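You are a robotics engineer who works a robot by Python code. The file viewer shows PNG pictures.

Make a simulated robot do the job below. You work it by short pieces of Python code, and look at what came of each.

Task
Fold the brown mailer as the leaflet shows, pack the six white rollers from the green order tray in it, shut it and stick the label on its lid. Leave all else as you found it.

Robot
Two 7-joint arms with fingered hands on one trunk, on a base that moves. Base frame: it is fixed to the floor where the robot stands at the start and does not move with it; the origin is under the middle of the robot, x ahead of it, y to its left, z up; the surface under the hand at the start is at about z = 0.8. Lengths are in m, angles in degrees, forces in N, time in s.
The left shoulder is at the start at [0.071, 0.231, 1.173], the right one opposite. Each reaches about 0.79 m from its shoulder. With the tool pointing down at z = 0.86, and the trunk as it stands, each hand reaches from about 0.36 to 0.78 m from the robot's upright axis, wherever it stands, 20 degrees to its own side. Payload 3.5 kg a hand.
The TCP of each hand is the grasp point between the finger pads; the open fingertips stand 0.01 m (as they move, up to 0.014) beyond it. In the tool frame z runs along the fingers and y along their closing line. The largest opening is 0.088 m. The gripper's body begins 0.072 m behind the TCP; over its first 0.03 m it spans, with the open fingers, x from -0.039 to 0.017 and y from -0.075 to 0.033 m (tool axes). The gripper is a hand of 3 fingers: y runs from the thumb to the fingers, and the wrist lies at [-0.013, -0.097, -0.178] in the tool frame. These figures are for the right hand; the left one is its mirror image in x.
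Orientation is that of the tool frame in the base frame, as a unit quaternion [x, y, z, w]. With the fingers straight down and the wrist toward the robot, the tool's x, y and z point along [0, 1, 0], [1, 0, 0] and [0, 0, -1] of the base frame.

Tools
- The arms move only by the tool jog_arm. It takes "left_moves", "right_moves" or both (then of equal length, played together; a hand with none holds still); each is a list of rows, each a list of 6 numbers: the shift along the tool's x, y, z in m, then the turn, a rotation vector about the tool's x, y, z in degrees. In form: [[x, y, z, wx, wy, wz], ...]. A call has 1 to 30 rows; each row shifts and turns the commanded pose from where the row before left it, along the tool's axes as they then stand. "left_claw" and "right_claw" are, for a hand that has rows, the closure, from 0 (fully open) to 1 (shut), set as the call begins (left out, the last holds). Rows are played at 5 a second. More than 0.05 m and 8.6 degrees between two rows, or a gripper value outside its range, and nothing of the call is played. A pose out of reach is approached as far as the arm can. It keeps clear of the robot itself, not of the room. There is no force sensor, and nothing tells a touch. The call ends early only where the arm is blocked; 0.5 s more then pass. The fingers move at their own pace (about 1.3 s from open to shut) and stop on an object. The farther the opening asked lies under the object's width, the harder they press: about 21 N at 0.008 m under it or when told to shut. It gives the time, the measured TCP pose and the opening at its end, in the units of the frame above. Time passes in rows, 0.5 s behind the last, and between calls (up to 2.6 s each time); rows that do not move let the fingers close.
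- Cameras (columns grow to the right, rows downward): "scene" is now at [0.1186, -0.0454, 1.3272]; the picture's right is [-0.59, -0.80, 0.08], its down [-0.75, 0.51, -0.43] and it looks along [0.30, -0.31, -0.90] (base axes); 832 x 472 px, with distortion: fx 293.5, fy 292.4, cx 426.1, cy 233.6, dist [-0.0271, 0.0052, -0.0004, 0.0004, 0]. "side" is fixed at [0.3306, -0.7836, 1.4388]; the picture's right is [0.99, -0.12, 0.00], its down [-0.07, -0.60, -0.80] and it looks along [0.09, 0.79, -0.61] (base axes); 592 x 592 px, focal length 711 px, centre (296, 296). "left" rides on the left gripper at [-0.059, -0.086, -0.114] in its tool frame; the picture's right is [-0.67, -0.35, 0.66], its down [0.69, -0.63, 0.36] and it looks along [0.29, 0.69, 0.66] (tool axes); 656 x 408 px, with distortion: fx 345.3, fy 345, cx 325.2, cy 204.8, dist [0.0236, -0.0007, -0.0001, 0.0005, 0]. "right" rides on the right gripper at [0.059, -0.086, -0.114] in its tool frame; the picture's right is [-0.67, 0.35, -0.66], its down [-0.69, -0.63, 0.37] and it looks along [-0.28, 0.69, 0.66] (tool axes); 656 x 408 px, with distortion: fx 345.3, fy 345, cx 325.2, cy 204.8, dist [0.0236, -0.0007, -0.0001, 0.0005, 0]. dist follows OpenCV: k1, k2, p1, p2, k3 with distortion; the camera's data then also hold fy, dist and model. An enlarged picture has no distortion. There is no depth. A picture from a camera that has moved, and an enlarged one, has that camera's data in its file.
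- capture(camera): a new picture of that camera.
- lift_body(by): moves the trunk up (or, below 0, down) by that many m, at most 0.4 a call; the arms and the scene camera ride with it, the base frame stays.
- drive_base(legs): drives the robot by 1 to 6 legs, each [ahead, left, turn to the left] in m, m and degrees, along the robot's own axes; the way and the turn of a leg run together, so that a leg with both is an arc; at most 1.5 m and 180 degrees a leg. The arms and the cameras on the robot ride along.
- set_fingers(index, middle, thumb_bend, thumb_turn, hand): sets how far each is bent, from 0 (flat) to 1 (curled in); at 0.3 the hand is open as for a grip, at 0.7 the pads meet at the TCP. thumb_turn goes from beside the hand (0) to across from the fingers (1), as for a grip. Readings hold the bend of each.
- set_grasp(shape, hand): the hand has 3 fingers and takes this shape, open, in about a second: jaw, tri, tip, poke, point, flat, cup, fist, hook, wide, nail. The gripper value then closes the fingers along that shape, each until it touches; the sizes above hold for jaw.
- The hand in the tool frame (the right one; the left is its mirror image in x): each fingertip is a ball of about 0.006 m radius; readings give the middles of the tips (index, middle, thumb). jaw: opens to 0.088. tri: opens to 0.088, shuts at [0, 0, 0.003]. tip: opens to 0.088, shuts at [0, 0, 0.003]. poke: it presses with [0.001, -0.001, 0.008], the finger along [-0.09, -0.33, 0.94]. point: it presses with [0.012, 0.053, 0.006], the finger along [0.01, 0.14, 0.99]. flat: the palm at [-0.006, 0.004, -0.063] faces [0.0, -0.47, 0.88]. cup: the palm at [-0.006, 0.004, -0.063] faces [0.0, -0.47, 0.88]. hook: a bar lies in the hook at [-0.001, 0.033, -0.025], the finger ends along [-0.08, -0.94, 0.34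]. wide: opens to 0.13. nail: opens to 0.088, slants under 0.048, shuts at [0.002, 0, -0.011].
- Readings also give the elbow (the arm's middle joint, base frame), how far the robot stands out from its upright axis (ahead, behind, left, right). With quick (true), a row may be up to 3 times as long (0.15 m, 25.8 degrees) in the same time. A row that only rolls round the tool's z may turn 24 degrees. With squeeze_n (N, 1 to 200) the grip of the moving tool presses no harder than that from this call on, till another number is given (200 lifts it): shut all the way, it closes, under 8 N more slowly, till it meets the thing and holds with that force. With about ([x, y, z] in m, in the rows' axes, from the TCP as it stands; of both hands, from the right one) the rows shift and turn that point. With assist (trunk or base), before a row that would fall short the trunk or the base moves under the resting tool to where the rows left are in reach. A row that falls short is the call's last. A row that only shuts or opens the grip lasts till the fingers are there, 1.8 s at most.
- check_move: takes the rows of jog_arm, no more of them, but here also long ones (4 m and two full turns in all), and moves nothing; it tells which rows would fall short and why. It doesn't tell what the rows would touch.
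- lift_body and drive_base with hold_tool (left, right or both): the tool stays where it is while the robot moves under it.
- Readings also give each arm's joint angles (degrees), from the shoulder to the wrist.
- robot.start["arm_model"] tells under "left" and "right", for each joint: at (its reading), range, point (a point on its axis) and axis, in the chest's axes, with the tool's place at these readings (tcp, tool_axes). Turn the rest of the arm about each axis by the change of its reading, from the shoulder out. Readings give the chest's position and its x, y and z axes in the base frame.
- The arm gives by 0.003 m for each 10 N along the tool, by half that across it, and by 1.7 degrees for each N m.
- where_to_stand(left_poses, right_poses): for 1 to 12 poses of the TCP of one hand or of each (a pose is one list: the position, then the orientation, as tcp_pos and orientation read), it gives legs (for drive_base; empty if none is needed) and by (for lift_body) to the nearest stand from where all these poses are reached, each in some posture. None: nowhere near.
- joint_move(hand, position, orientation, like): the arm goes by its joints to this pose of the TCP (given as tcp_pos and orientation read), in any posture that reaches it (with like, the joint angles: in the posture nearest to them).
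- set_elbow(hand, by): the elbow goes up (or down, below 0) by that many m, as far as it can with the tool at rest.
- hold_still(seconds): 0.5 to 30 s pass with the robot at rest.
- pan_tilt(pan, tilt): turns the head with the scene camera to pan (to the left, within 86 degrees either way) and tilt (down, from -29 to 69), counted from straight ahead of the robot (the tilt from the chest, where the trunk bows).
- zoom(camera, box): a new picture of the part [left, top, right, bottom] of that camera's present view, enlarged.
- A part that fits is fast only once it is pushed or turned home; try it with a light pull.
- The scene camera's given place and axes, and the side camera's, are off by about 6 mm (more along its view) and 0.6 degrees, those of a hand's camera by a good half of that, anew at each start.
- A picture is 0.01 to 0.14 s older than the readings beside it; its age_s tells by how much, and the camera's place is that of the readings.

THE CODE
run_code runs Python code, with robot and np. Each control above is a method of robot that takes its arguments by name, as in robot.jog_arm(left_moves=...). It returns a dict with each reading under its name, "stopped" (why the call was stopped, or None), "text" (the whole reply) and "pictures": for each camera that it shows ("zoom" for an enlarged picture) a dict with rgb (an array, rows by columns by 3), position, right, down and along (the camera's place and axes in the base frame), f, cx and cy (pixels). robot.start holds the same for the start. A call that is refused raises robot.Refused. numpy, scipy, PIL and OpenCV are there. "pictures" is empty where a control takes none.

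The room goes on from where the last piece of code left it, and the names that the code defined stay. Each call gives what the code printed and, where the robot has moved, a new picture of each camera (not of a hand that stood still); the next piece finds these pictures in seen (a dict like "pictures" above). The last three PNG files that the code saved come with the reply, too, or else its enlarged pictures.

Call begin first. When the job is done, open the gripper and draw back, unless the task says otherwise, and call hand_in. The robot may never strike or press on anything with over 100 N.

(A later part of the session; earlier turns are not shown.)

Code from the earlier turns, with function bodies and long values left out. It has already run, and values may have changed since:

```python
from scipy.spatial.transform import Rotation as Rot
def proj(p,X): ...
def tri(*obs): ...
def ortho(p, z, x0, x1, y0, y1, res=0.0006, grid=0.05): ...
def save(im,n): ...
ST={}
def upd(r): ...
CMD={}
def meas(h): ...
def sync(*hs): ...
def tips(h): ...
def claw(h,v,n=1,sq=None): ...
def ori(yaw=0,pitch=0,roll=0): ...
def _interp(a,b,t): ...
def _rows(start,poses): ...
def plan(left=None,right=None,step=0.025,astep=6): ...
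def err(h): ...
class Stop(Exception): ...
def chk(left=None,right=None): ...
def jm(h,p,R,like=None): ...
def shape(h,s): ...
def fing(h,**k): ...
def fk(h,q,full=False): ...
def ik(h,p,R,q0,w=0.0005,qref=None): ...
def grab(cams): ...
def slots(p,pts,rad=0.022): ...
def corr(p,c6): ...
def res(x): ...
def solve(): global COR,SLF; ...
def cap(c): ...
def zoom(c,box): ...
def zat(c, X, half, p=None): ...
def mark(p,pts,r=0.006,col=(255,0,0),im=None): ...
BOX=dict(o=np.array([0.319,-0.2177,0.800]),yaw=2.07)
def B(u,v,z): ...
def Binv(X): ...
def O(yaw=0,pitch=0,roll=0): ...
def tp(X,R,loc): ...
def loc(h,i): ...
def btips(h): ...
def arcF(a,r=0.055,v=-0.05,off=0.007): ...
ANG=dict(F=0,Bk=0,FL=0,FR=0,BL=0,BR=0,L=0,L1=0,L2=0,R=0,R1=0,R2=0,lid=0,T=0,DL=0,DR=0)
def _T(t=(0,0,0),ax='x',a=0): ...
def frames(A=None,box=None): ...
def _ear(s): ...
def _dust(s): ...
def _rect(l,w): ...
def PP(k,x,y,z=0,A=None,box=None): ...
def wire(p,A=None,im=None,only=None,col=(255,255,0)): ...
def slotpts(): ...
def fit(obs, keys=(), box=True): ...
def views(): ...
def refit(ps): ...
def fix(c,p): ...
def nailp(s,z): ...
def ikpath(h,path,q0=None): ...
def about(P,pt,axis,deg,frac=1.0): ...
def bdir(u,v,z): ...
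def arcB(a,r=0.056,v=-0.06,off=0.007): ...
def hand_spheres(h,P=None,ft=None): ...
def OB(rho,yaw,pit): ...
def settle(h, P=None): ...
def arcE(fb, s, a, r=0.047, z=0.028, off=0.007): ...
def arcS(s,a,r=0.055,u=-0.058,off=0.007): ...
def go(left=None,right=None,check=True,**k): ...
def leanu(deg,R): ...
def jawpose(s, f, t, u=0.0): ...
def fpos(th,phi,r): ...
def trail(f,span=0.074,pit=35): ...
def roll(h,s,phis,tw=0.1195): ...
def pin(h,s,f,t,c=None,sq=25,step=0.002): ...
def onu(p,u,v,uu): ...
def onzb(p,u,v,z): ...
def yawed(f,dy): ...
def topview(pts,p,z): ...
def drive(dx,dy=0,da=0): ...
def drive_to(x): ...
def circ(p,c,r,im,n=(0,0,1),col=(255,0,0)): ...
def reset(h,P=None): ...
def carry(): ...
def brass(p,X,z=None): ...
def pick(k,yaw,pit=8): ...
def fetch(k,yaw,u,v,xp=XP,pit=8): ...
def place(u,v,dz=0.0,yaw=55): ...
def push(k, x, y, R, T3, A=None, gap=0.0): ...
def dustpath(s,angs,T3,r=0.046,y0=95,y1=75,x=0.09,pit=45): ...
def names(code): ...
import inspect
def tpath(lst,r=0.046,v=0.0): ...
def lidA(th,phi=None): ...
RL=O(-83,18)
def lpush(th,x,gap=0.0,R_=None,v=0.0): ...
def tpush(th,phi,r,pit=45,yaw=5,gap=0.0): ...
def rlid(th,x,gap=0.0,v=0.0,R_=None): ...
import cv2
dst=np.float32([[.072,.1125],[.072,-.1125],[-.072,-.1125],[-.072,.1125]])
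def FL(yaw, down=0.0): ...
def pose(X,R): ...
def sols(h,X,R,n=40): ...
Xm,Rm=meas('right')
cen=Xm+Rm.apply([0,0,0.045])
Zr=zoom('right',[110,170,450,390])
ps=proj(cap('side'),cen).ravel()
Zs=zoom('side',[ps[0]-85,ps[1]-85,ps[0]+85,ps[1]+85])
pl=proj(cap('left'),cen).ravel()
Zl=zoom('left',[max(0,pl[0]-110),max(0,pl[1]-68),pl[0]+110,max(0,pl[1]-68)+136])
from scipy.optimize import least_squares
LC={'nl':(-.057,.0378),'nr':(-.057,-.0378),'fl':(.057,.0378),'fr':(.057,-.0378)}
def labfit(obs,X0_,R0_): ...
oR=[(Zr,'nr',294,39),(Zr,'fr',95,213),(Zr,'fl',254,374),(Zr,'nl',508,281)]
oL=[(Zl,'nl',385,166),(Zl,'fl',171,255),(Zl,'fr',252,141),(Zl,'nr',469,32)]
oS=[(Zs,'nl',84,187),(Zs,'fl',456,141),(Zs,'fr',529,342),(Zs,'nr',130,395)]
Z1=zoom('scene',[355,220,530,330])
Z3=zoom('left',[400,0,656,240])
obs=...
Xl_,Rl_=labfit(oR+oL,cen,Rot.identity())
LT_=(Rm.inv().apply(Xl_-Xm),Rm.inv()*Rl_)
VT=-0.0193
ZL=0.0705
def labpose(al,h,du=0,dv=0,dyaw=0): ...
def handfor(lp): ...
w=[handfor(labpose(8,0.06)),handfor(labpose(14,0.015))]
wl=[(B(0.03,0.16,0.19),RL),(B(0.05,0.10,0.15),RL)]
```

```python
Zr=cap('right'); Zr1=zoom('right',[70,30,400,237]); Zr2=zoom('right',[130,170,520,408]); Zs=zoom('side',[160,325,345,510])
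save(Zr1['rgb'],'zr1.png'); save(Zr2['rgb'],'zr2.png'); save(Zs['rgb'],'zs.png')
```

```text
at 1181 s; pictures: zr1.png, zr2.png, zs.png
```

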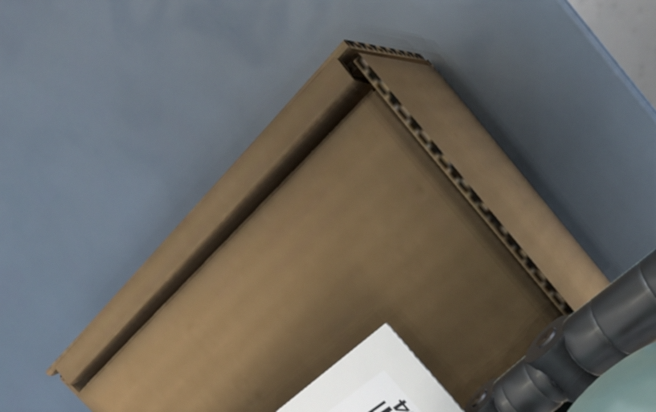

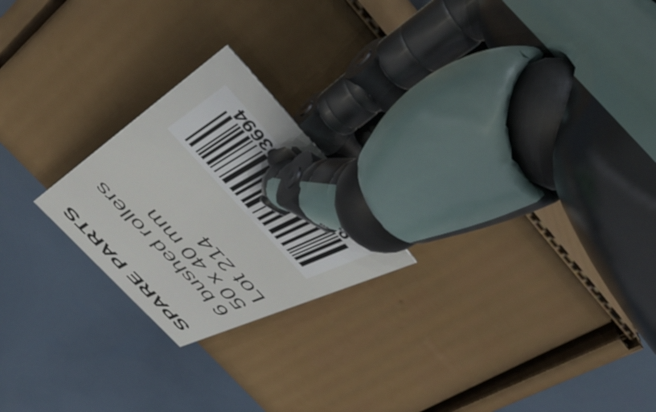

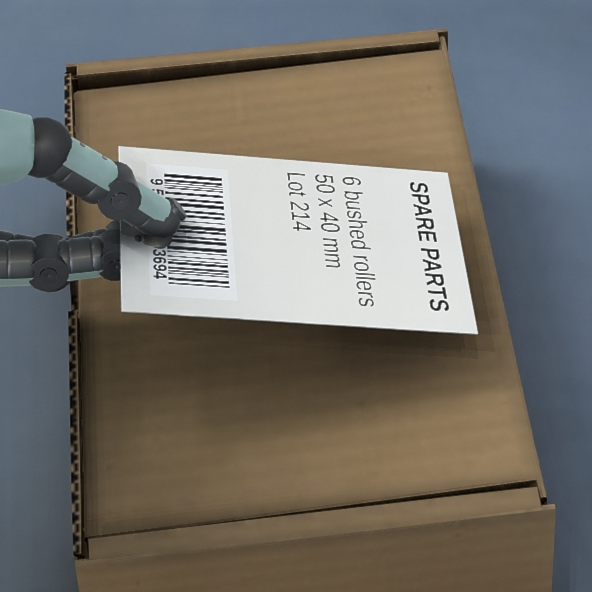

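```python
def boxfit(obs,freez=False):
    def f(x):
        R_=Rot.from_euler('z',x[2],degrees=True)
        return np.concatenate([(proj(p,np.array([x[0],x[1],0.868+(x[3] if freez else 0)])+R_.apply([a*.072,b*.1125,0])).ravel()-[u,v])/p['f']*np.linalg.norm(np.array(p['position'])-BOX['o'])*1000 for p,a,b,u,v in obs])
    s=least_squares(f,[*BOX['o'][:2],BOX['yaw'],0]); print('box',np.round(s.x,4),'res',np.round(s.fun,1)); return s.x
def rel(bx,lp):
    R_=Rot.from_euler('z',bx[2],degrees=True); o_=np.array([bx[0],bx[1],0.8+bx[3]])
    print('  ypr',np.round((R_.inv()*lp[1]).as_euler('ZYX',degrees=True),1),{k:np.round(R_.inv().apply(lp[0]+lp[1].apply([*c,0])-o_)*1000,1).tolist() for k,c in LC.items()})
cen=B(0,-0.02,0.1)
bR=boxfit([(Zr1,-1,-1,345,41),(Zr1,1,-1,48,374),(Zr2,-1,1,643,348)],True)
lR=labfit([(Zr2,'nr',227,44),(Zr2,'fr',34,202),(Zr2,'fl',180,347),(Zr2,'nl',417,262)],cen,Rot.from_euler('y',14,degrees=True)); rel(bR,lR)
bS=boxfit([(Zs,-1,1,66,66),(Zs,1,1,447,31),(Zs,1,-1,555,505),(Zs,-1,-1,75,558)],True)
lS=labfit([(Zs,'nl',118,146),(Zs,'fl',446,173),(Zs,'fr',478,334),(Zs,'nr',121,310)],cen,Rot.from_euler('y',14,degrees=True)); rel(bS,lS)
print('model box'); rel([*BOX['o'][:2],BOX['yaw'],0],lR)
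```

```text
box [ 0.3423 -0.2425  0.4694  0.0036] res [ 0.2  0.5 -0.6 -0.3  0.2 -0.3]
res mm [-0.   0.1  0.  -0.1 -0.   0.1  0.1 -0.1]
  ypr [-1.1 12.9 -0.9] {'nl': [-50.9, 19.9, 109.4], 'nr': [-52.0, -55.7, 110.5], 'fl': [60.2, 17.8, 83.9], 'fr': [59.1, -57.8, 85.1]}
box [ 0.343  -0.2415  0.9998  0.0066] res [ 0.4 -0.4 -0.1 -0.6 -0.8 -0.1  0.5  0.9]
res mm [-0.2 -0.1  0.2  0.1 -0.1 -0.1  0.1  0. ]
  ypr [-1.  13.2 -1.2] {'nl': [-52.4, 22.5, 108.0], 'nr': [-53.3, -53.1, 109.6], 'fl': [58.6, 20.5, 82.0], 'fr': [57.6, -55.0, 83.5]}
model box
  ypr [-1.  12.9 -0.9] {'nl': [-54.4, 17.2, 113.0], 'nr': [-55.4, -58.4, 114.1], 'fl': [56.7, 15.3, 87.5], 'fr': [55.7, -60.3, 88.7]}
at 1181 s; pictures: none, as the robot has not moved
```

```python
Xm,Rm=meas('right')
LT_=(Rm.inv().apply(lR[0]-Xm),Rm.inv()*lR[1])
kw=dict(du=-0.0026,dv=-0.0039)
e_=err('right')[0]*np.array([1,1,0])
def hp(al,h): 
    X_,R_=handfor(labpose(al,h,**kw)); return X_-e_,R_
go(right=[hp(13,0.012),hp(13,0.004),hp(13,-0.003)],step=0.002,astep=1)
print(err('right'),btips('right'))
Zr2=zoom('right',[130,170,520,408]); Zs=zoom('side',[160,325,345,510]); Zl=zoom('left',[340,20,600,260])
save(Zr2['rgb'],'zr2.png'); save(Zs['rgb'],'zs.png'); save(Zl['rgb'],'zl.png')
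```

```text
right at [ 0.2982 -0.2613  0.8894] err mm [-0.4  0.8 -0. ] deg [ 0.1 -0.1 -0.2]
(array([-0.0004,  0.0008, -0.    ]), array([ 0.0571, -0.079 , -0.2442])) [[-46.2, -25.5, 86.4], [-44.1, -11.9, 85.9], [-43.1, -19.8, 93.8]]
at 1184 s; pictures: scene, right, side, zr2.png, zs.png, zl.png
```

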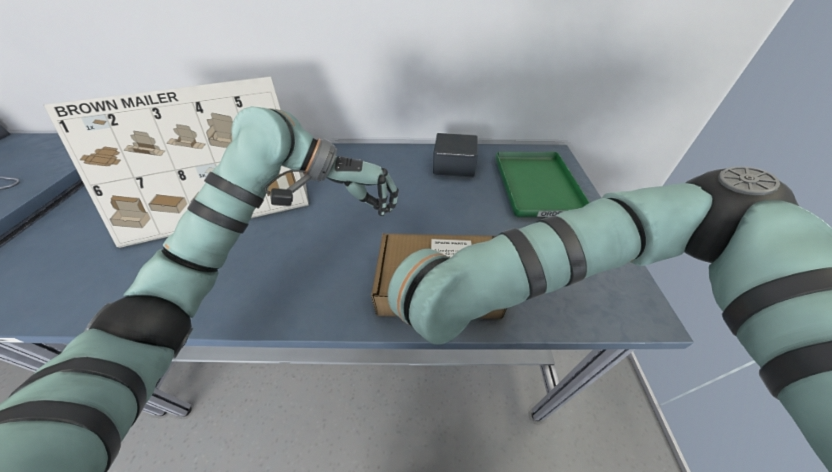

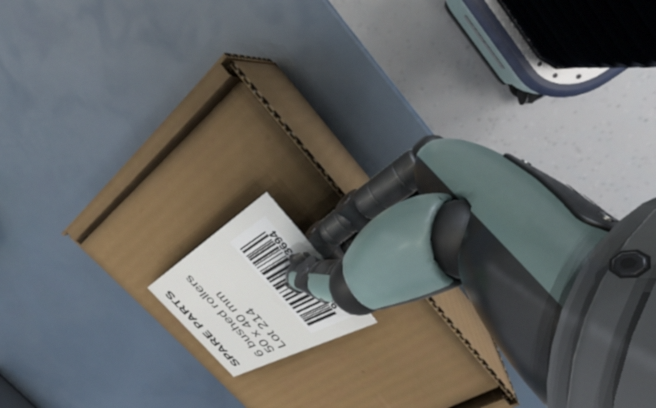

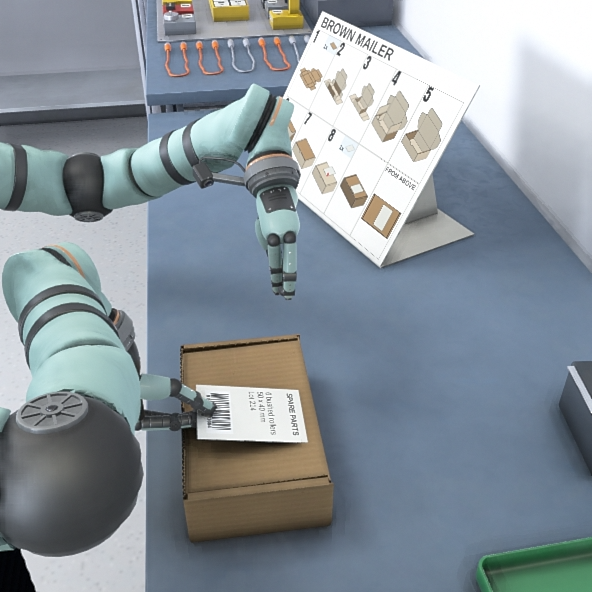

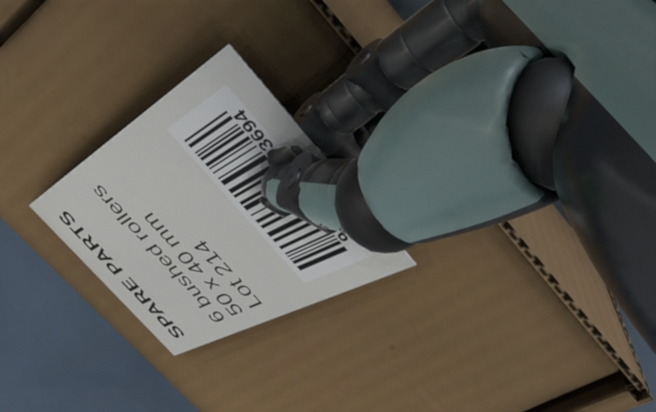

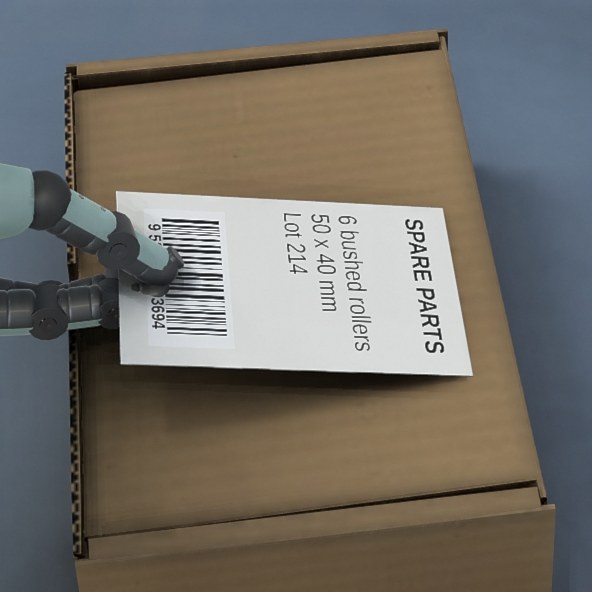

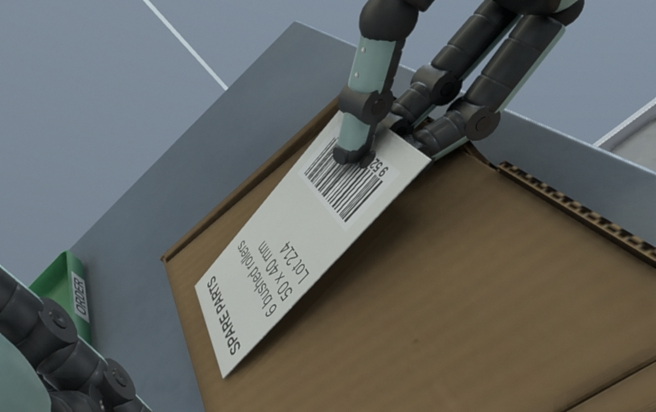

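```python
lS=labfit([(Zs,'nl',116,191),(Zs,'fl',443,208),(Zs,'fr',473,376),(Zs,'nr',120,364)],cen,Rot.from_euler('y',11,degrees=True)); rel(bS,lS)
lR=labfit([(Zr2,'nr',230,44),(Zr2,'fr',29,205),(Zr2,'fl',174,355),(Zr2,'nl',416,265)],cen,Rot.from_euler('y',11,degrees=True)); rel(bR,lR); rel([*BOX['o'][:2],BOX['yaw'],0],lR)
LT3=np.array([loc('left',i) for i in range(3)]); print(LT3)
```

```text
res mm [-0.  0.  0. -0. -0.  0.  0. -0.]
  ypr [-0.6 11.4  1.2] {'nl': [-54.6, 20.1, 89.5], 'nr': [-55.7, -55.4, 87.9], 'fl': [57.1, 19.0, 66.9], 'fr': [56.1, -56.5, 65.3]}
res mm [-0.1  0.1  0.1 -0.  -0.1  0.   0.1 -0. ]
  ypr [-0.6 11.5  1.1] {'nl': [-53.3, 18.5, 90.3], 'nr': [-54.5, -57.1, 88.8], 'fl': [58.4, 17.2, 67.5], 'fr': [57.2, -58.4, 66.1]}
  ypr [-0.5 11.5  1.1] {'nl': [-56.9, 15.7, 93.9], 'nr': [-57.9, -59.8, 92.4], 'fl': [54.9, 14.7, 71.2], 'fr': [53.8, -60.9, 69.7]}
[[-0.004  -0.006  -0.0002]
 [ 0.0066  0.0057  0.0035]
 [ 0.0011  0.0038  0.0001]]
at 1184 s; pictures: none, as the robot has not moved
```

```python
Xr,Rr=CMD['right']
go(right=(Xr+np.array([-0.0004,0,-0.003]),Rot.from_euler('y',3,degrees=True)*Rr),step=0.0015,astep=1)
print(btips('right'),err('right'))
def ltip(u,v,z,R_=None):
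    R_=RL if R_ is None else R_
    W_=R_.apply(LT3); i=np.argmin(W_[:,2])
    return B(u,v,z+0.006)-W_[i],R_
go(left=[ltip(0.046,0.03,0.125),ltip(0.046,-0.022,0.10),ltip(0.046,-0.022,0.080)],step=0.01)
print(btips('left'),err('left'))
e2=err('left')[0]*np.array([1,1,0])
X_,R_=ltip(0.046,-0.022,0.0705)
go(left=(X_-e2,R_),step=0.002)
print(btips('left'),err('left'))
Zr2=zoom('right',[130,170,520,408]); Zs=zoom('side',[160,325,345,510])
save(Zr2['rgb'],'zr2.png'); save(Zs['rgb'],'zs.png')
```

```text
right at [ 0.298  -0.2628  0.8873] err mm [-0.2 -0.7  0.9] deg [0.2 0.1 0.3]
[[-46.6, -27.0, 84.3], [-44.6, -13.4, 83.6], [-43.1, -21.2, 91.4]] (array([-0.0002, -0.0007,  0.0009]), array([0.1722, 0.1385, 0.31  ]))
left at [ 0.395  -0.2673  0.8873] err mm [-1.6 -0.6 -0.4] deg [-0.3 -0.2 -0.1]
[[44.4, -22.6, 85.6], [56.5, -33.4, 85.8], [50.6, -31.3, 88.4]] (array([-0.0016, -0.0006, -0.0004]), array([-0.325 , -0.2151, -0.0616]))
left at [ 0.397  -0.2667  0.8814] err mm [-1.2 -0.6  3.2] deg [-0.3 -0.2  0.1]
[[46.4, -22.0, 79.7], [58.5, -32.8, 79.9], [52.6, -30.7, 82.5]] (array([-0.0012, -0.0006,  0.0032]), array([-0.3261, -0.1972,  0.0514]))
at 1189 s; pictures: scene, left, side, zr2.png, zs.png
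```

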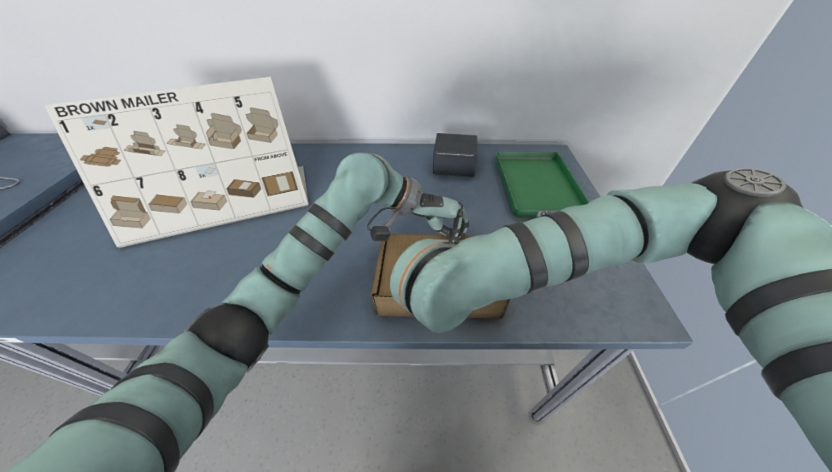

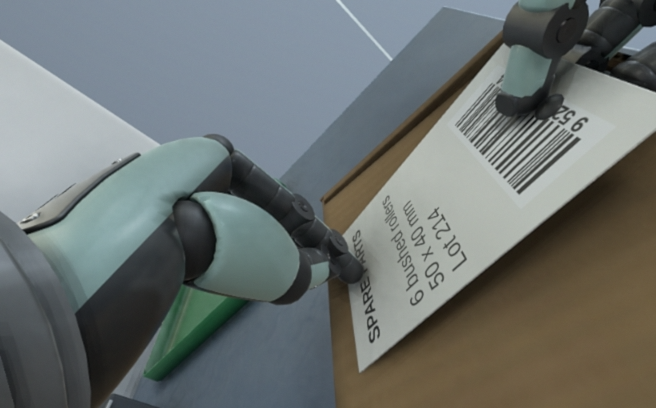

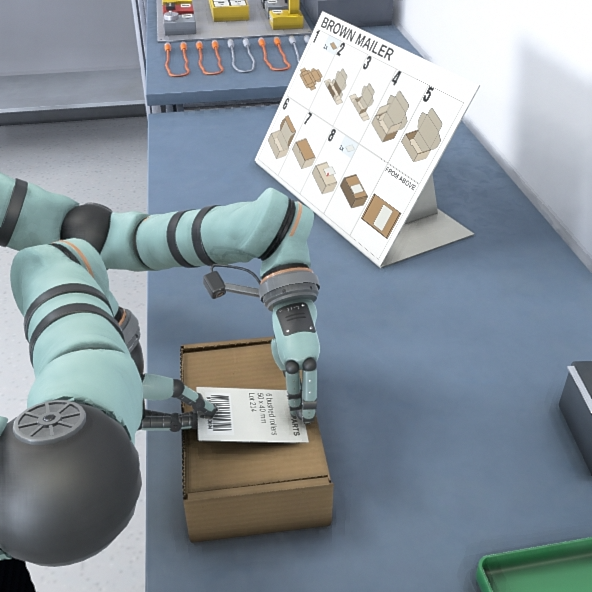

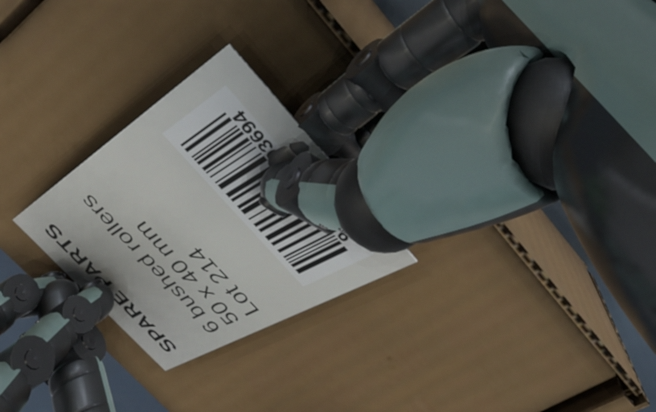

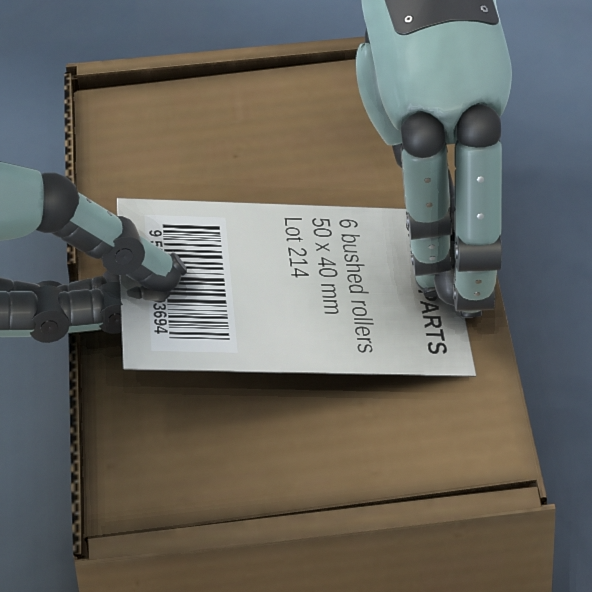

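```python
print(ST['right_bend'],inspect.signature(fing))
upd(robot.set_fingers(thumb_bend=0.55,hand='right'))
print(btips('right'),ST['right_bend'],err('right'))
Zs=zoom('side',[160,325,345,510]); save(Zs['rgb'],'zs0.png')
Xr,Rr=CMD['right']
go(right=(Xr+np.array([-0.022,0,0.0]),Rr),step=0.002)
print(btips('right'),err('right'),err('left'))
Zs=zoom('side',[160,325,345,510]); save(Zs['rgb'],'zs.png')
```

```text
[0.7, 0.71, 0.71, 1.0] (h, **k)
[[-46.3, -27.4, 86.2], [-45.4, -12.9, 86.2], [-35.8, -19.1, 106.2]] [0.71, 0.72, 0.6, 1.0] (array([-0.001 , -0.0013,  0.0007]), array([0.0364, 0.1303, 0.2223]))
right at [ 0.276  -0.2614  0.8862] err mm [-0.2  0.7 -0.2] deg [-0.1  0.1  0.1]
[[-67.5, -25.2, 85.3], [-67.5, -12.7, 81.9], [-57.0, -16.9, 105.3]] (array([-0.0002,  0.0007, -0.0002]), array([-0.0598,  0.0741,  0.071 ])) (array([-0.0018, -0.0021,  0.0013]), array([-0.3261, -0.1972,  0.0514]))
at 1194 s; pictures: scene, right, side, zs0.png, zs.png
```

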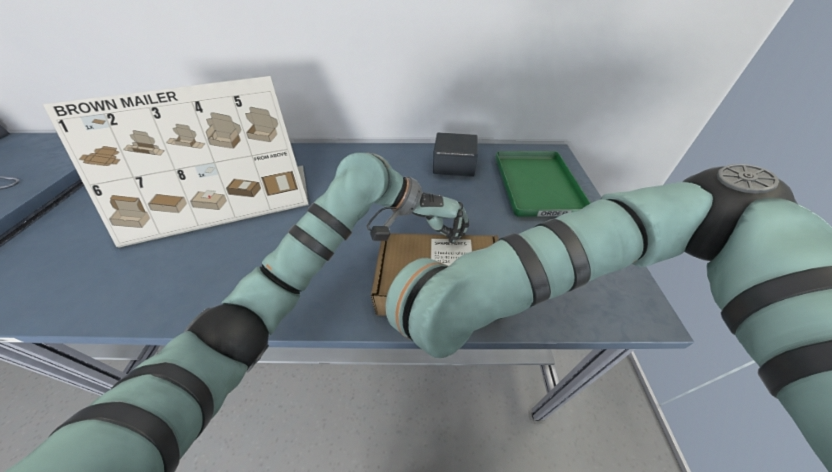

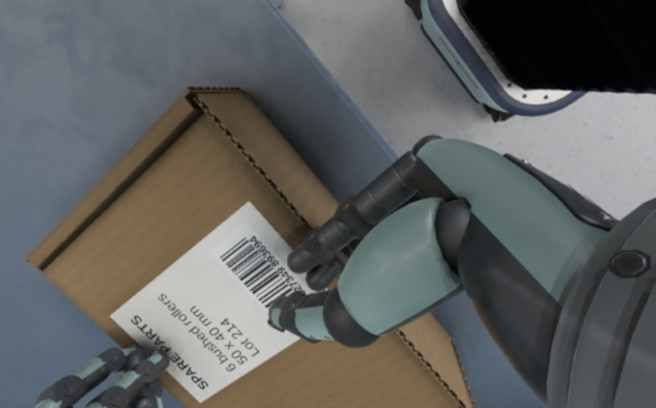

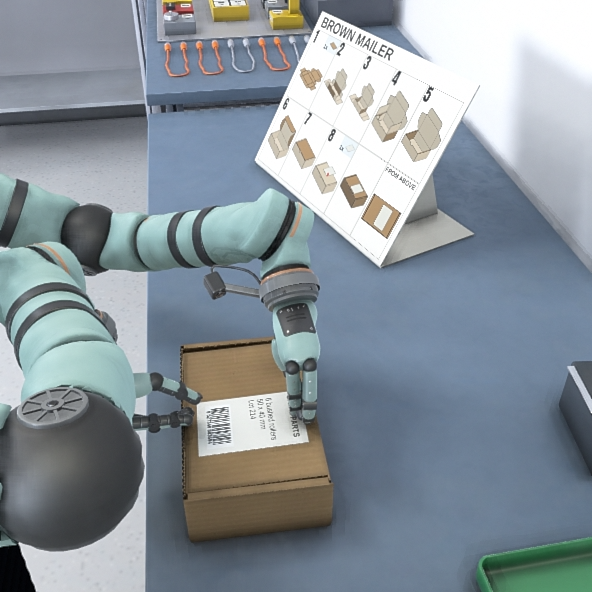

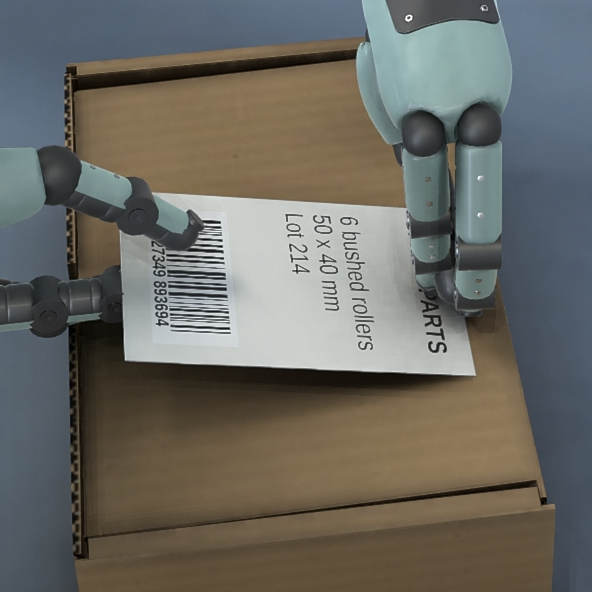

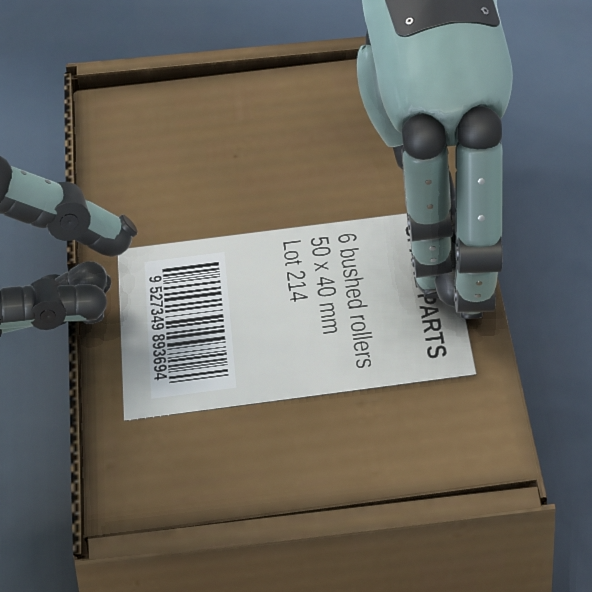

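```python
Xr,Rr=CMD['right']
go(right=(Xr+np.array([-0.008,0,0.03]),Rr),step=0.006)
wr=[(B(-0.04,-0.10,0.17),FL(0,15)),(B(0.02,-0.26,0.18),FL(0,10))]
print(chk(right=wr)); go(right=wr,step=0.02,astep=4)
def zsurf(u): return 0.0695+0.03*u
def dab(u,v,dz=0.0045):
    go(left=ltip(u,v,zsurf(u)+0.014),step=0.012,quiet=True)
    go(left=[ltip(u,v,zsurf(u)+0.003),ltip(u,v,zsurf(u)-dz)],step=0.003,quiet=True)
    upd(robot.hold_still(seconds=0.7))
    print((u,v),'err',np.round(err('left')[0]*1000,1),btips('left')[:2])
    go(left=ltip(u,v,zsurf(u)+0.014),step=0.006,quiet=True)
Xl,Rl=CMD['left']; go(left=(Xl+np.array([0,0,0.016]),Rl),step=0.005)
dab(-0.008,-0.018)
Zs=zoom('side',[160,325,345,545]); save(Zs['rgb'],'zs.png')
```

```text
right at [ 0.2676 -0.2602  0.9158] err mm [-0.6  1.9 -0.6] deg [-0.   0.1 -0. ]
every row is in reach
right fingertips at the last pose, as now bent (base frame): [[0.37, -0.503, 0.978], [0.37, -0.49, 0.978], [0.374, -0.498, 1.003]]
right at [ 0.3648 -0.5004  0.9788] err mm [-2.6 -0.7 -1.2] deg [0.3 0.3 0.1]
left at [ 0.3977 -0.2665  0.8932] err mm [-0.5 -0.4 -1. ] deg [-0.1 -0.2  0.1]
(-0.008, -0.018) err [-1.7 -1.3  5.7] [[-9.7, -19.3, 76.3], [2.4, -30.2, 76.6]]
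at 1206 s; pictures: scene, right, left, side, zs.png
```

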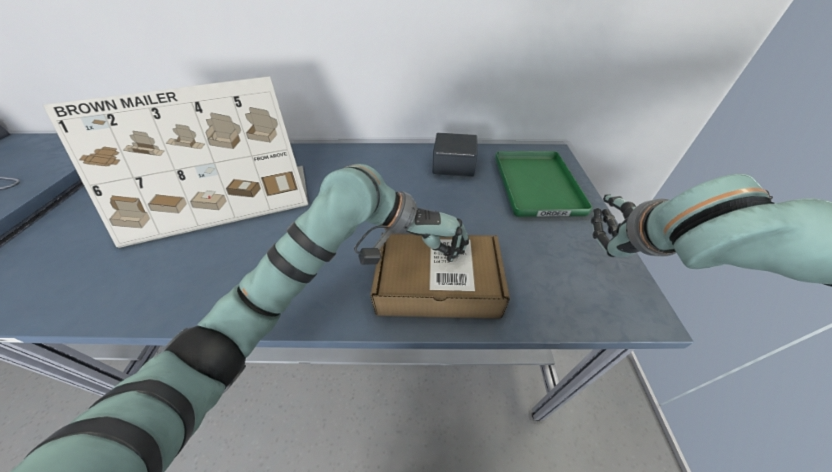

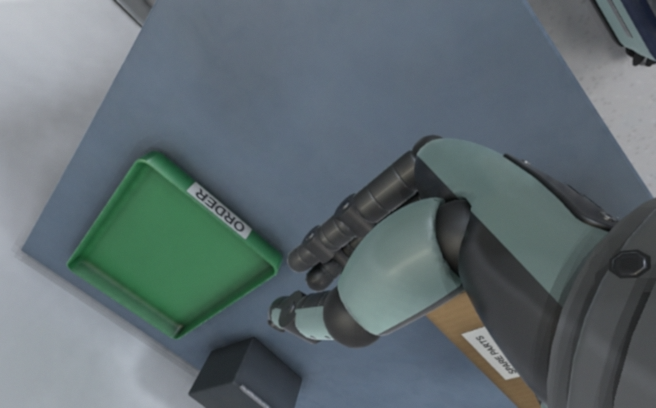

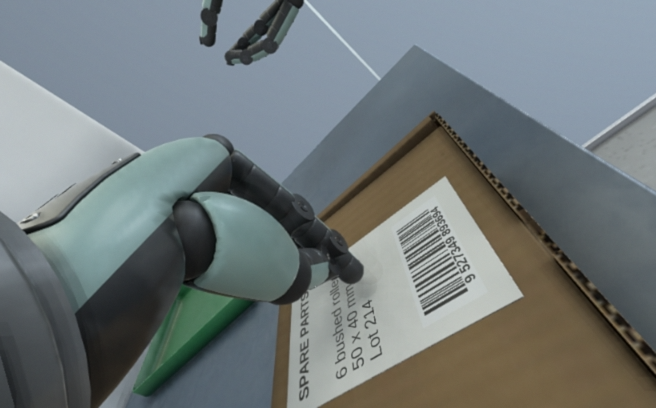

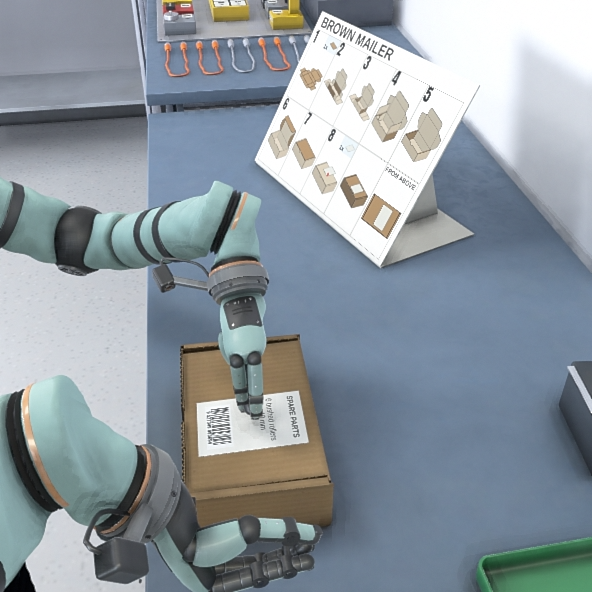

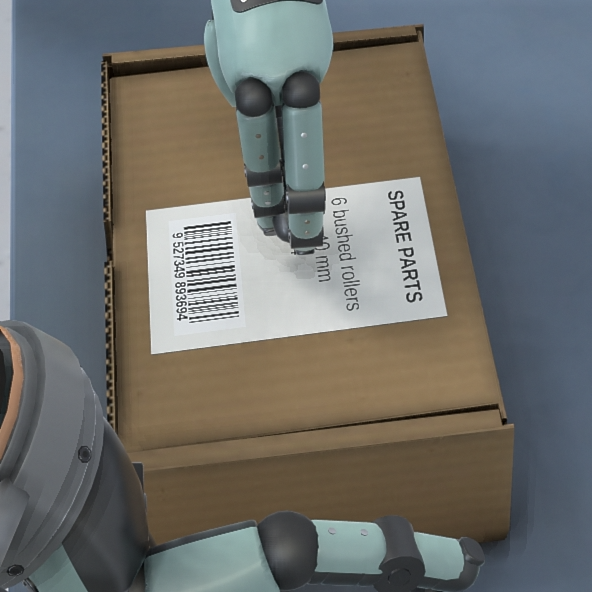

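```python
for u,v in [(-0.008,0.006),(-0.049,0.006),(-0.049,-0.017),(-0.049,-0.039),(-0.008,-0.039),(0.034,-0.039),(0.034,-0.017),(0.034,0.006)]:
    dab(u,v,0.003)
Xl,Rl=CMD['left']
go(left=(Xl+np.array([0,0,0.05]),Rl),step=0.015)
go(left=(B(0.0,0.17,0.17),RL),step=0.025)
Z1=zoom('scene',[355,220,530,330]); Zs=zoom('side',[160,325,345,545])
save(Z1['rgb'],'z1.png'); save(Zs['rgb'],'zs.png')
```

```text
(-0.008, 0.006) err [-0.9 -1.3  4.2] [[-8.9, 4.7, 76.4], [2.9, -6.4, 75.2]]
(-0.049, 0.006) err [-0.9 -1.3  2.6] [[-49.9, 4.7, 73.6], [-38.0, -6.3, 72.4]]
(-0.049, -0.017) err [-0.1 -1.8  3.6] [[-49.1, -18.8, 74.6], [-37.2, -29.8, 73.4]]
(-0.049, -0.039) err [-0.4 -2.2  3.4] [[-49.4, -41.2, 74.4], [-37.5, -52.2, 73.2]]
(-0.008, -0.039) err [-0.7 -3.5  4.4] [[-8.7, -42.5, 76.6], [3.2, -53.5, 75.4]]
(0.034, -0.039) err [-1.2 -4.4  4.1] [[32.8, -43.4, 77.6], [44.6, -54.4, 76.4]]
(0.034, -0.017) err [-0.9 -3.4  2.7] [[33.1, -20.4, 76.2], [45.0, -31.4, 75.0]]
(0.034, 0.006) err [-0.6 -3.3  3. ] [[33.4, 2.7, 76.5], [45.2, -8.3, 75.3]]
left at [ 0.3848 -0.2434  0.9434] err mm [ 0.4 -4.6  1.2] deg [ 0.   0.  -0.1]
left at [ 0.344  -0.0737  0.9713] err mm [-0.6 -3.9  1.3] deg [-0.1 -0.1 -0.1]
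at 1241 s; pictures: scene, left, side, z1.png, zs.png
```

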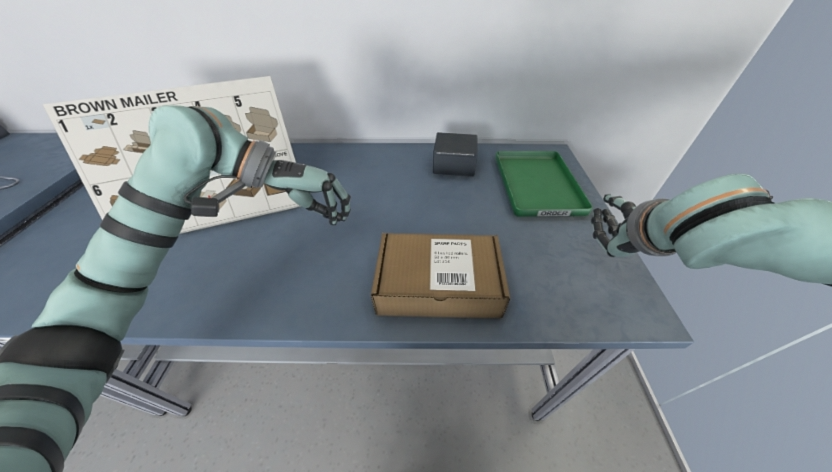

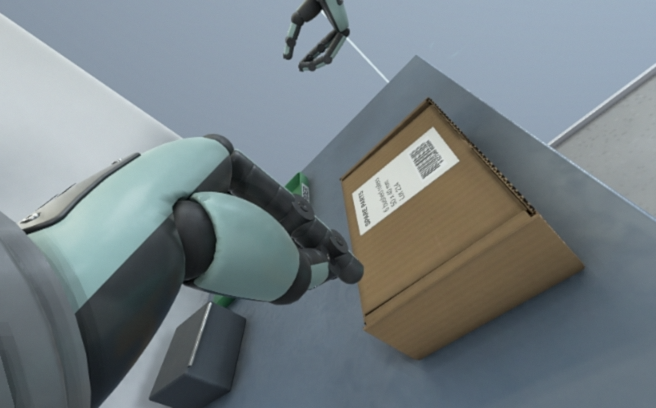

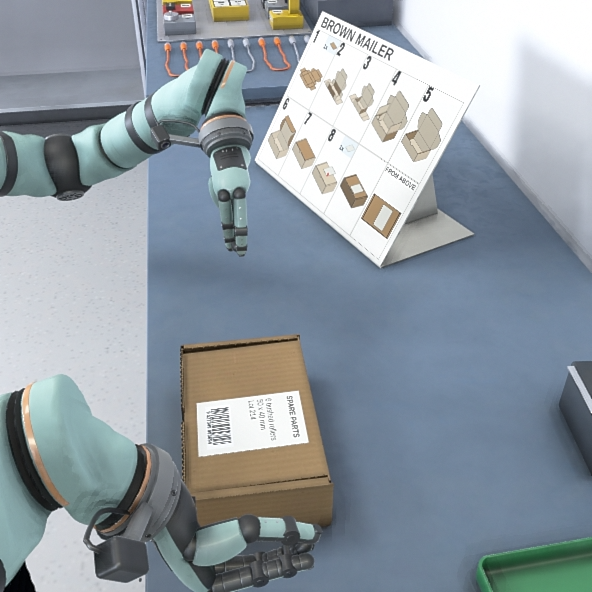

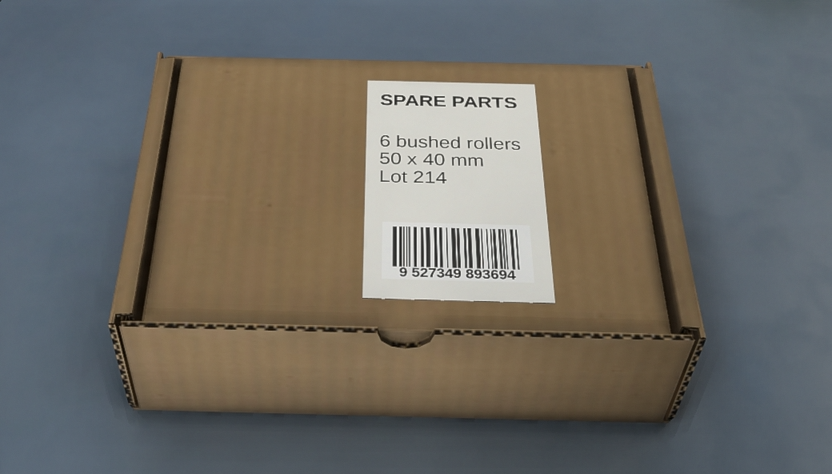

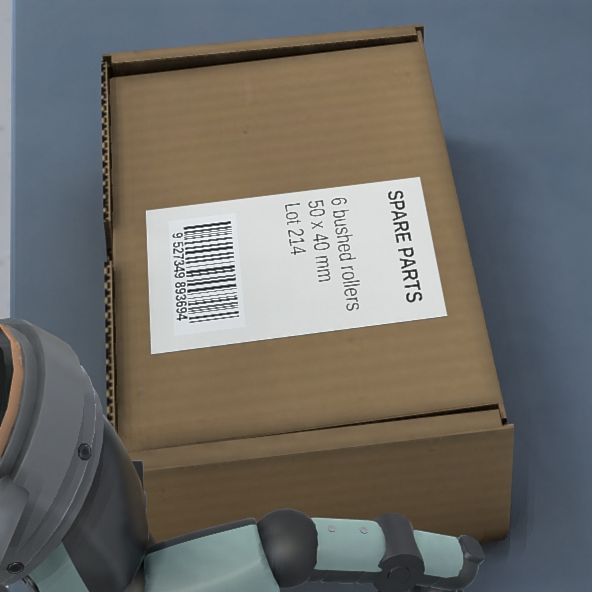

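```python
reset('left')
go(left=[ltip(-0.008,-0.018,0.12),ltip(-0.008,-0.018,0.082)],step=0.02)
Za=zoom('side',[160,325,345,545])
go(left=ltip(-0.008,-0.018,zsurf(-0.008)-0.001),step=0.003)
print(err('left')[0],btips('left'))
go(left=ltip(-0.008,-0.008,zsurf(-0.008)-0.001),step=0.002)
print(err('left')[0],btips('left'))
go(left=ltip(-0.008,-0.008,0.085),step=0.005)
Zb=zoom('side',[160,325,345,545])
def corners(im,pts):
    g=cv2.cvtColor(np.ascontiguousarray(im),cv2.COLOR_RGB2GRAY)
    return cv2.cornerSubPix(g,np.float32(pts).reshape(-1,1,2),(7,7),(-1,-1),(3,50,0.01)).reshape(-1,2)
pts=[(146,210),(420,177),(447,316),(151,353)]
print(corners(Zs['rgb'],pts),corners(Za['rgb'],pts),corners(Zb['rgb'],pts))
save(Zb['rgb'],'zb.png')
```

```text
left at [ 0.3422 -0.264   0.8904] err mm [-0.4 -0.9  0.7] deg [ 0.  -0.1 -0.1]
left at [ 0.3427 -0.2634  0.878 ] err mm [ 0.1 -0.3  2.1] deg [-0.1 -0.2  0.1]
[ 0.0001 -0.0003  0.0021] [[-7.9, -18.3, 76.3], [4.0, -29.3, 75.0], [-1.0, -26.7, 79.5]]
left at [ 0.3426 -0.2531  0.8787] err mm [ 0.1 -0.   2.8] deg [-0.1 -0.1 -0.1]
[ 0.0001 -0.      0.0028] [[-7.9, -8.0, 77.0], [4.0, -19.0, 75.7], [-1.0, -16.4, 80.2]]
left at [ 0.3429 -0.2535  0.8934] err mm [ 0.4 -0.4  0.7] deg [-0.1 -0.1 -0.1]
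[[145.3793 210.1554]
 [419.2837 176.3161]
 [446.7715 315.1342]
 [150.6043 353.7844]] [[145.3746 210.1684]
 [419.3132 176.3079]
 [446.8438 315.1177]
 [150.6017 353.7846]] [[145.3667 210.1696]
 [419.3141 176.2944]
 [446.8124 315.1165]
 [150.588  353.7823]]
at 1250 s; pictures: scene, left, side, zb.png
```

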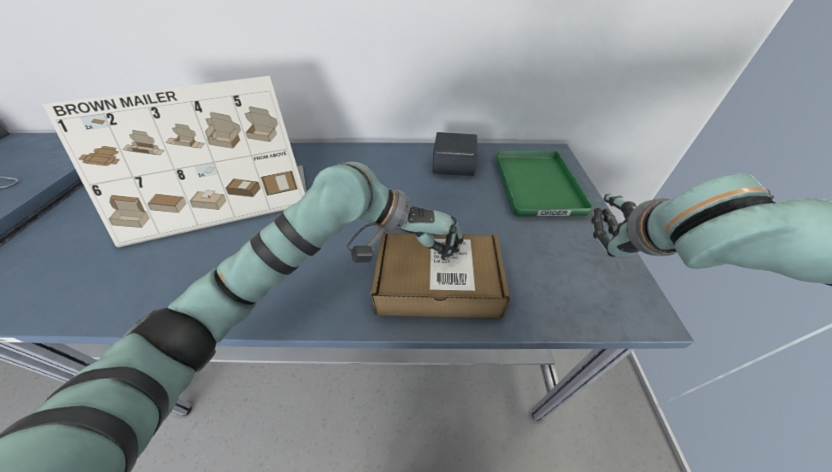

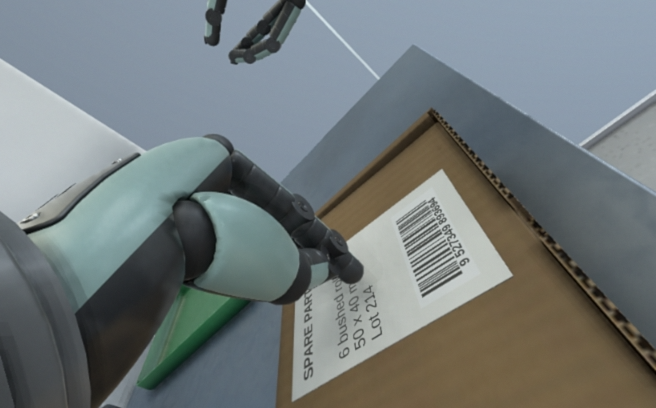

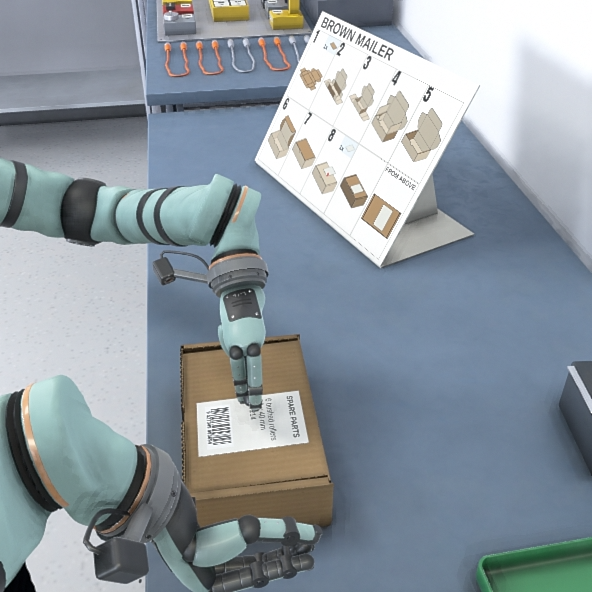

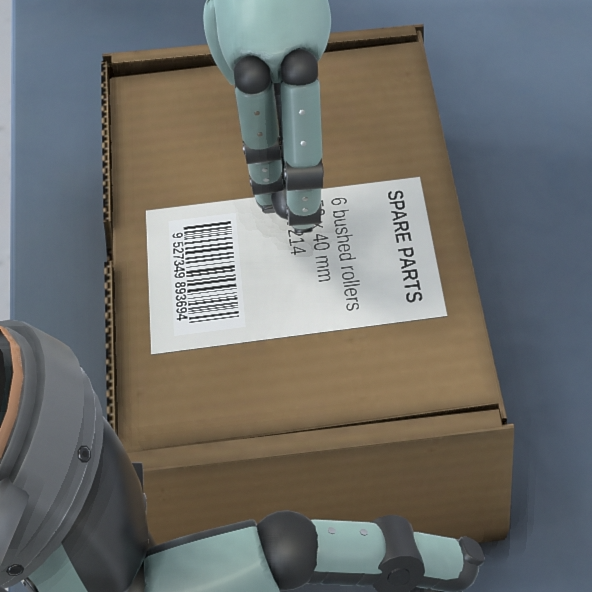

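```python
Xl,Rl=CMD['left']
go(left=[(Xl+np.array([0,0,0.06]),Rl),(B(-0.02,0.22,0.21),O(-50,12))],step=0.025,astep=5)
Xr,Rr=CMD['right']
go(right=(Xr+np.array([0.0,-0.02,0.04]),Rr),step=0.02)
claw('left',0.0); claw('right',0.0,sq=200)
drive(-0.10,0,0)
upd(robot.hold_still(seconds=10))
print(ST['left_grip_width'],ST['right_grip_width'],btips('left'),btips('right'))
Zs=zoom('side',[160,325,345,555]); 
ps=proj(cap('scene'),B(0,0,0.04)).ravel(); Z1=zoom('scene',[ps[0]-80,ps[1]-50,ps[0]+80,ps[1]+50])
save(Zs['rgb'],'zs.png'); save(Z1['rgb'],'z1.png')
```

```text
left at [ 0.3257 -0.0189  1.0106] err mm [1.4 1.1 0.6] deg [-0.2 -0.1 -0.3]
right at [ 0.3668 -0.5188  1.0198] err mm [-0.6  0.9 -0.2] deg [ 0.3  0.3 -0.1]
base [-0.2798, -0.243, 1.8]
0.0818 0.0802 [[-90.8, 178.4, 218.3], [-79.1, 185.8, 217.5], [-148.9, 255.5, 197.6]] [[-85.8, -288.6, 170.7], [-85.2, -273.4, 170.5], [-69.8, -283.9, 268.6]]
at 1281 s; pictures: scene, right, left, side, zs.png, z1.png
```

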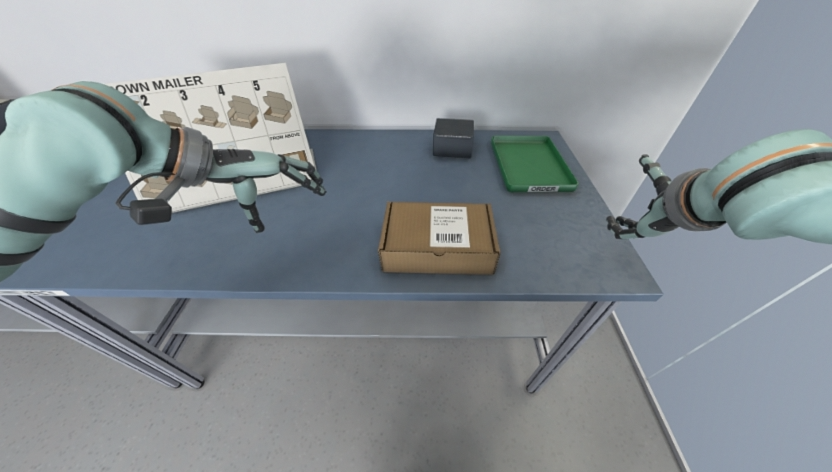

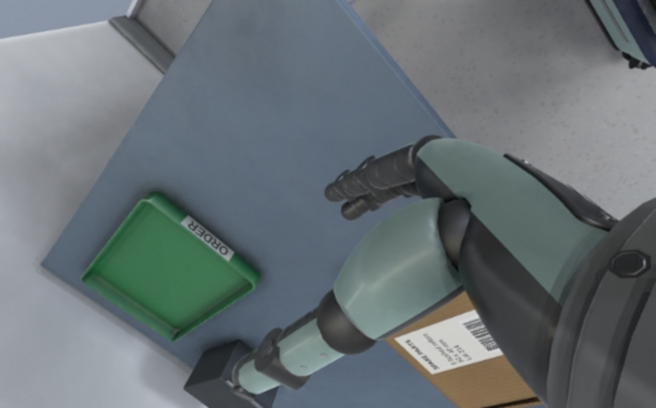

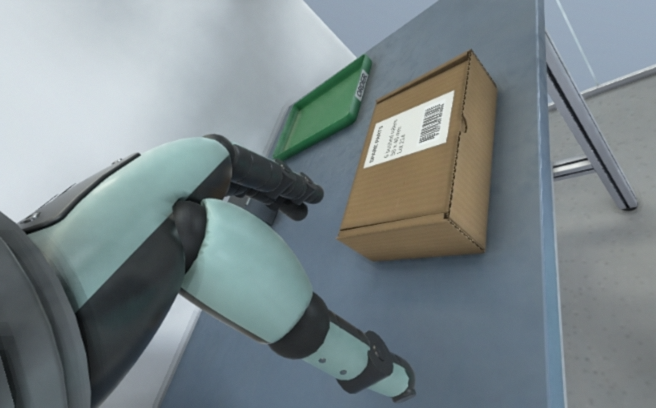

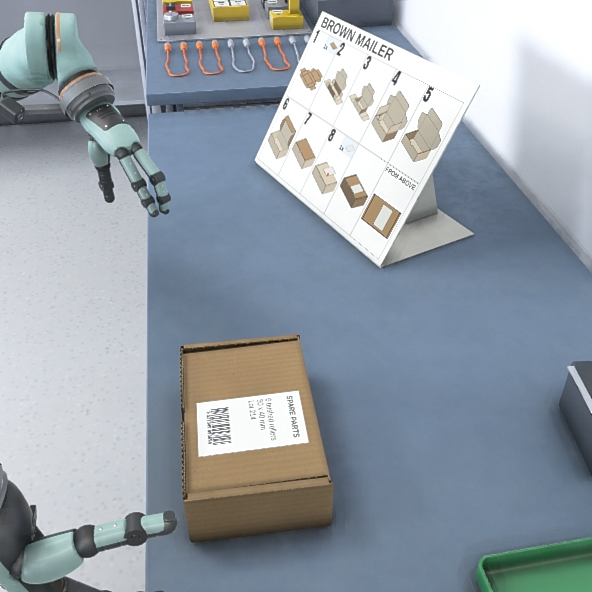

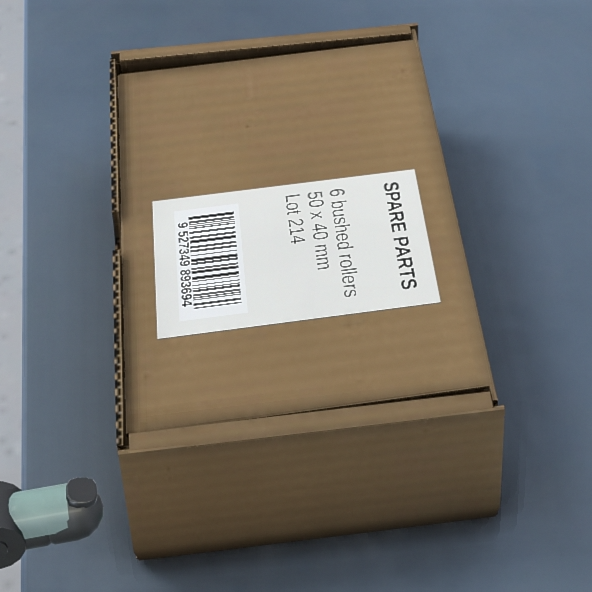

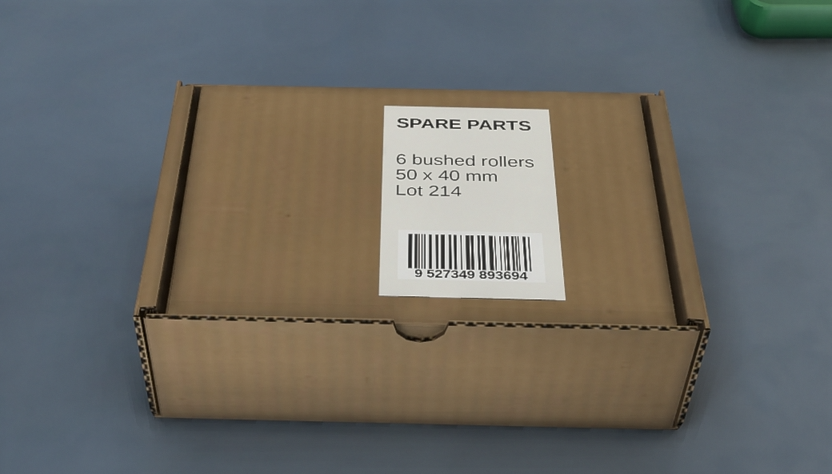

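```python
for nm,src,lab in [('side',[[417,25],[504,405],[118,450],[111,54]],[[415,170],[441,302],[158,338],[153,201]]),('scene',[[180,83],[663,93],[711,326],[135,312]],[[385,106],[549,109],[566,299],[379,295]])]:
    H=cv2.getPerspectiveTransform(np.float32(src),dst)
    q_=cv2.perspectiveTransform(np.float32([lab]),H)[0]
    a_=(q_[0]+q_[1]-q_[2]-q_[3])
    print(nm,np.round(q_*1000,1).tolist(),'centre',np.round(q_.mean(0)*1000,1),'turn',round(float(np.degrees(np.arctan2(a_[1],a_[0]))),1))
```

```text
side [[57.0, 16.200000762939453], [56.5, -59.0], [-55.70000076293945, -61.5], [-55.5, 13.800000190734863]] centre [  0.6 -22.6] turn 1.2
scene [[58.29999923706055, 16.399999618530273], [58.599998474121094, -58.79999923706055], [-59.5, -57.20000076293945], [-59.79999923706055, 16.899999618530273]] centre [ -0.6 -20.7] turn -0.5
at 1281 s; pictures: none, as the robot has not moved
```

Request:
hand_in()

```text
Handed in.
```

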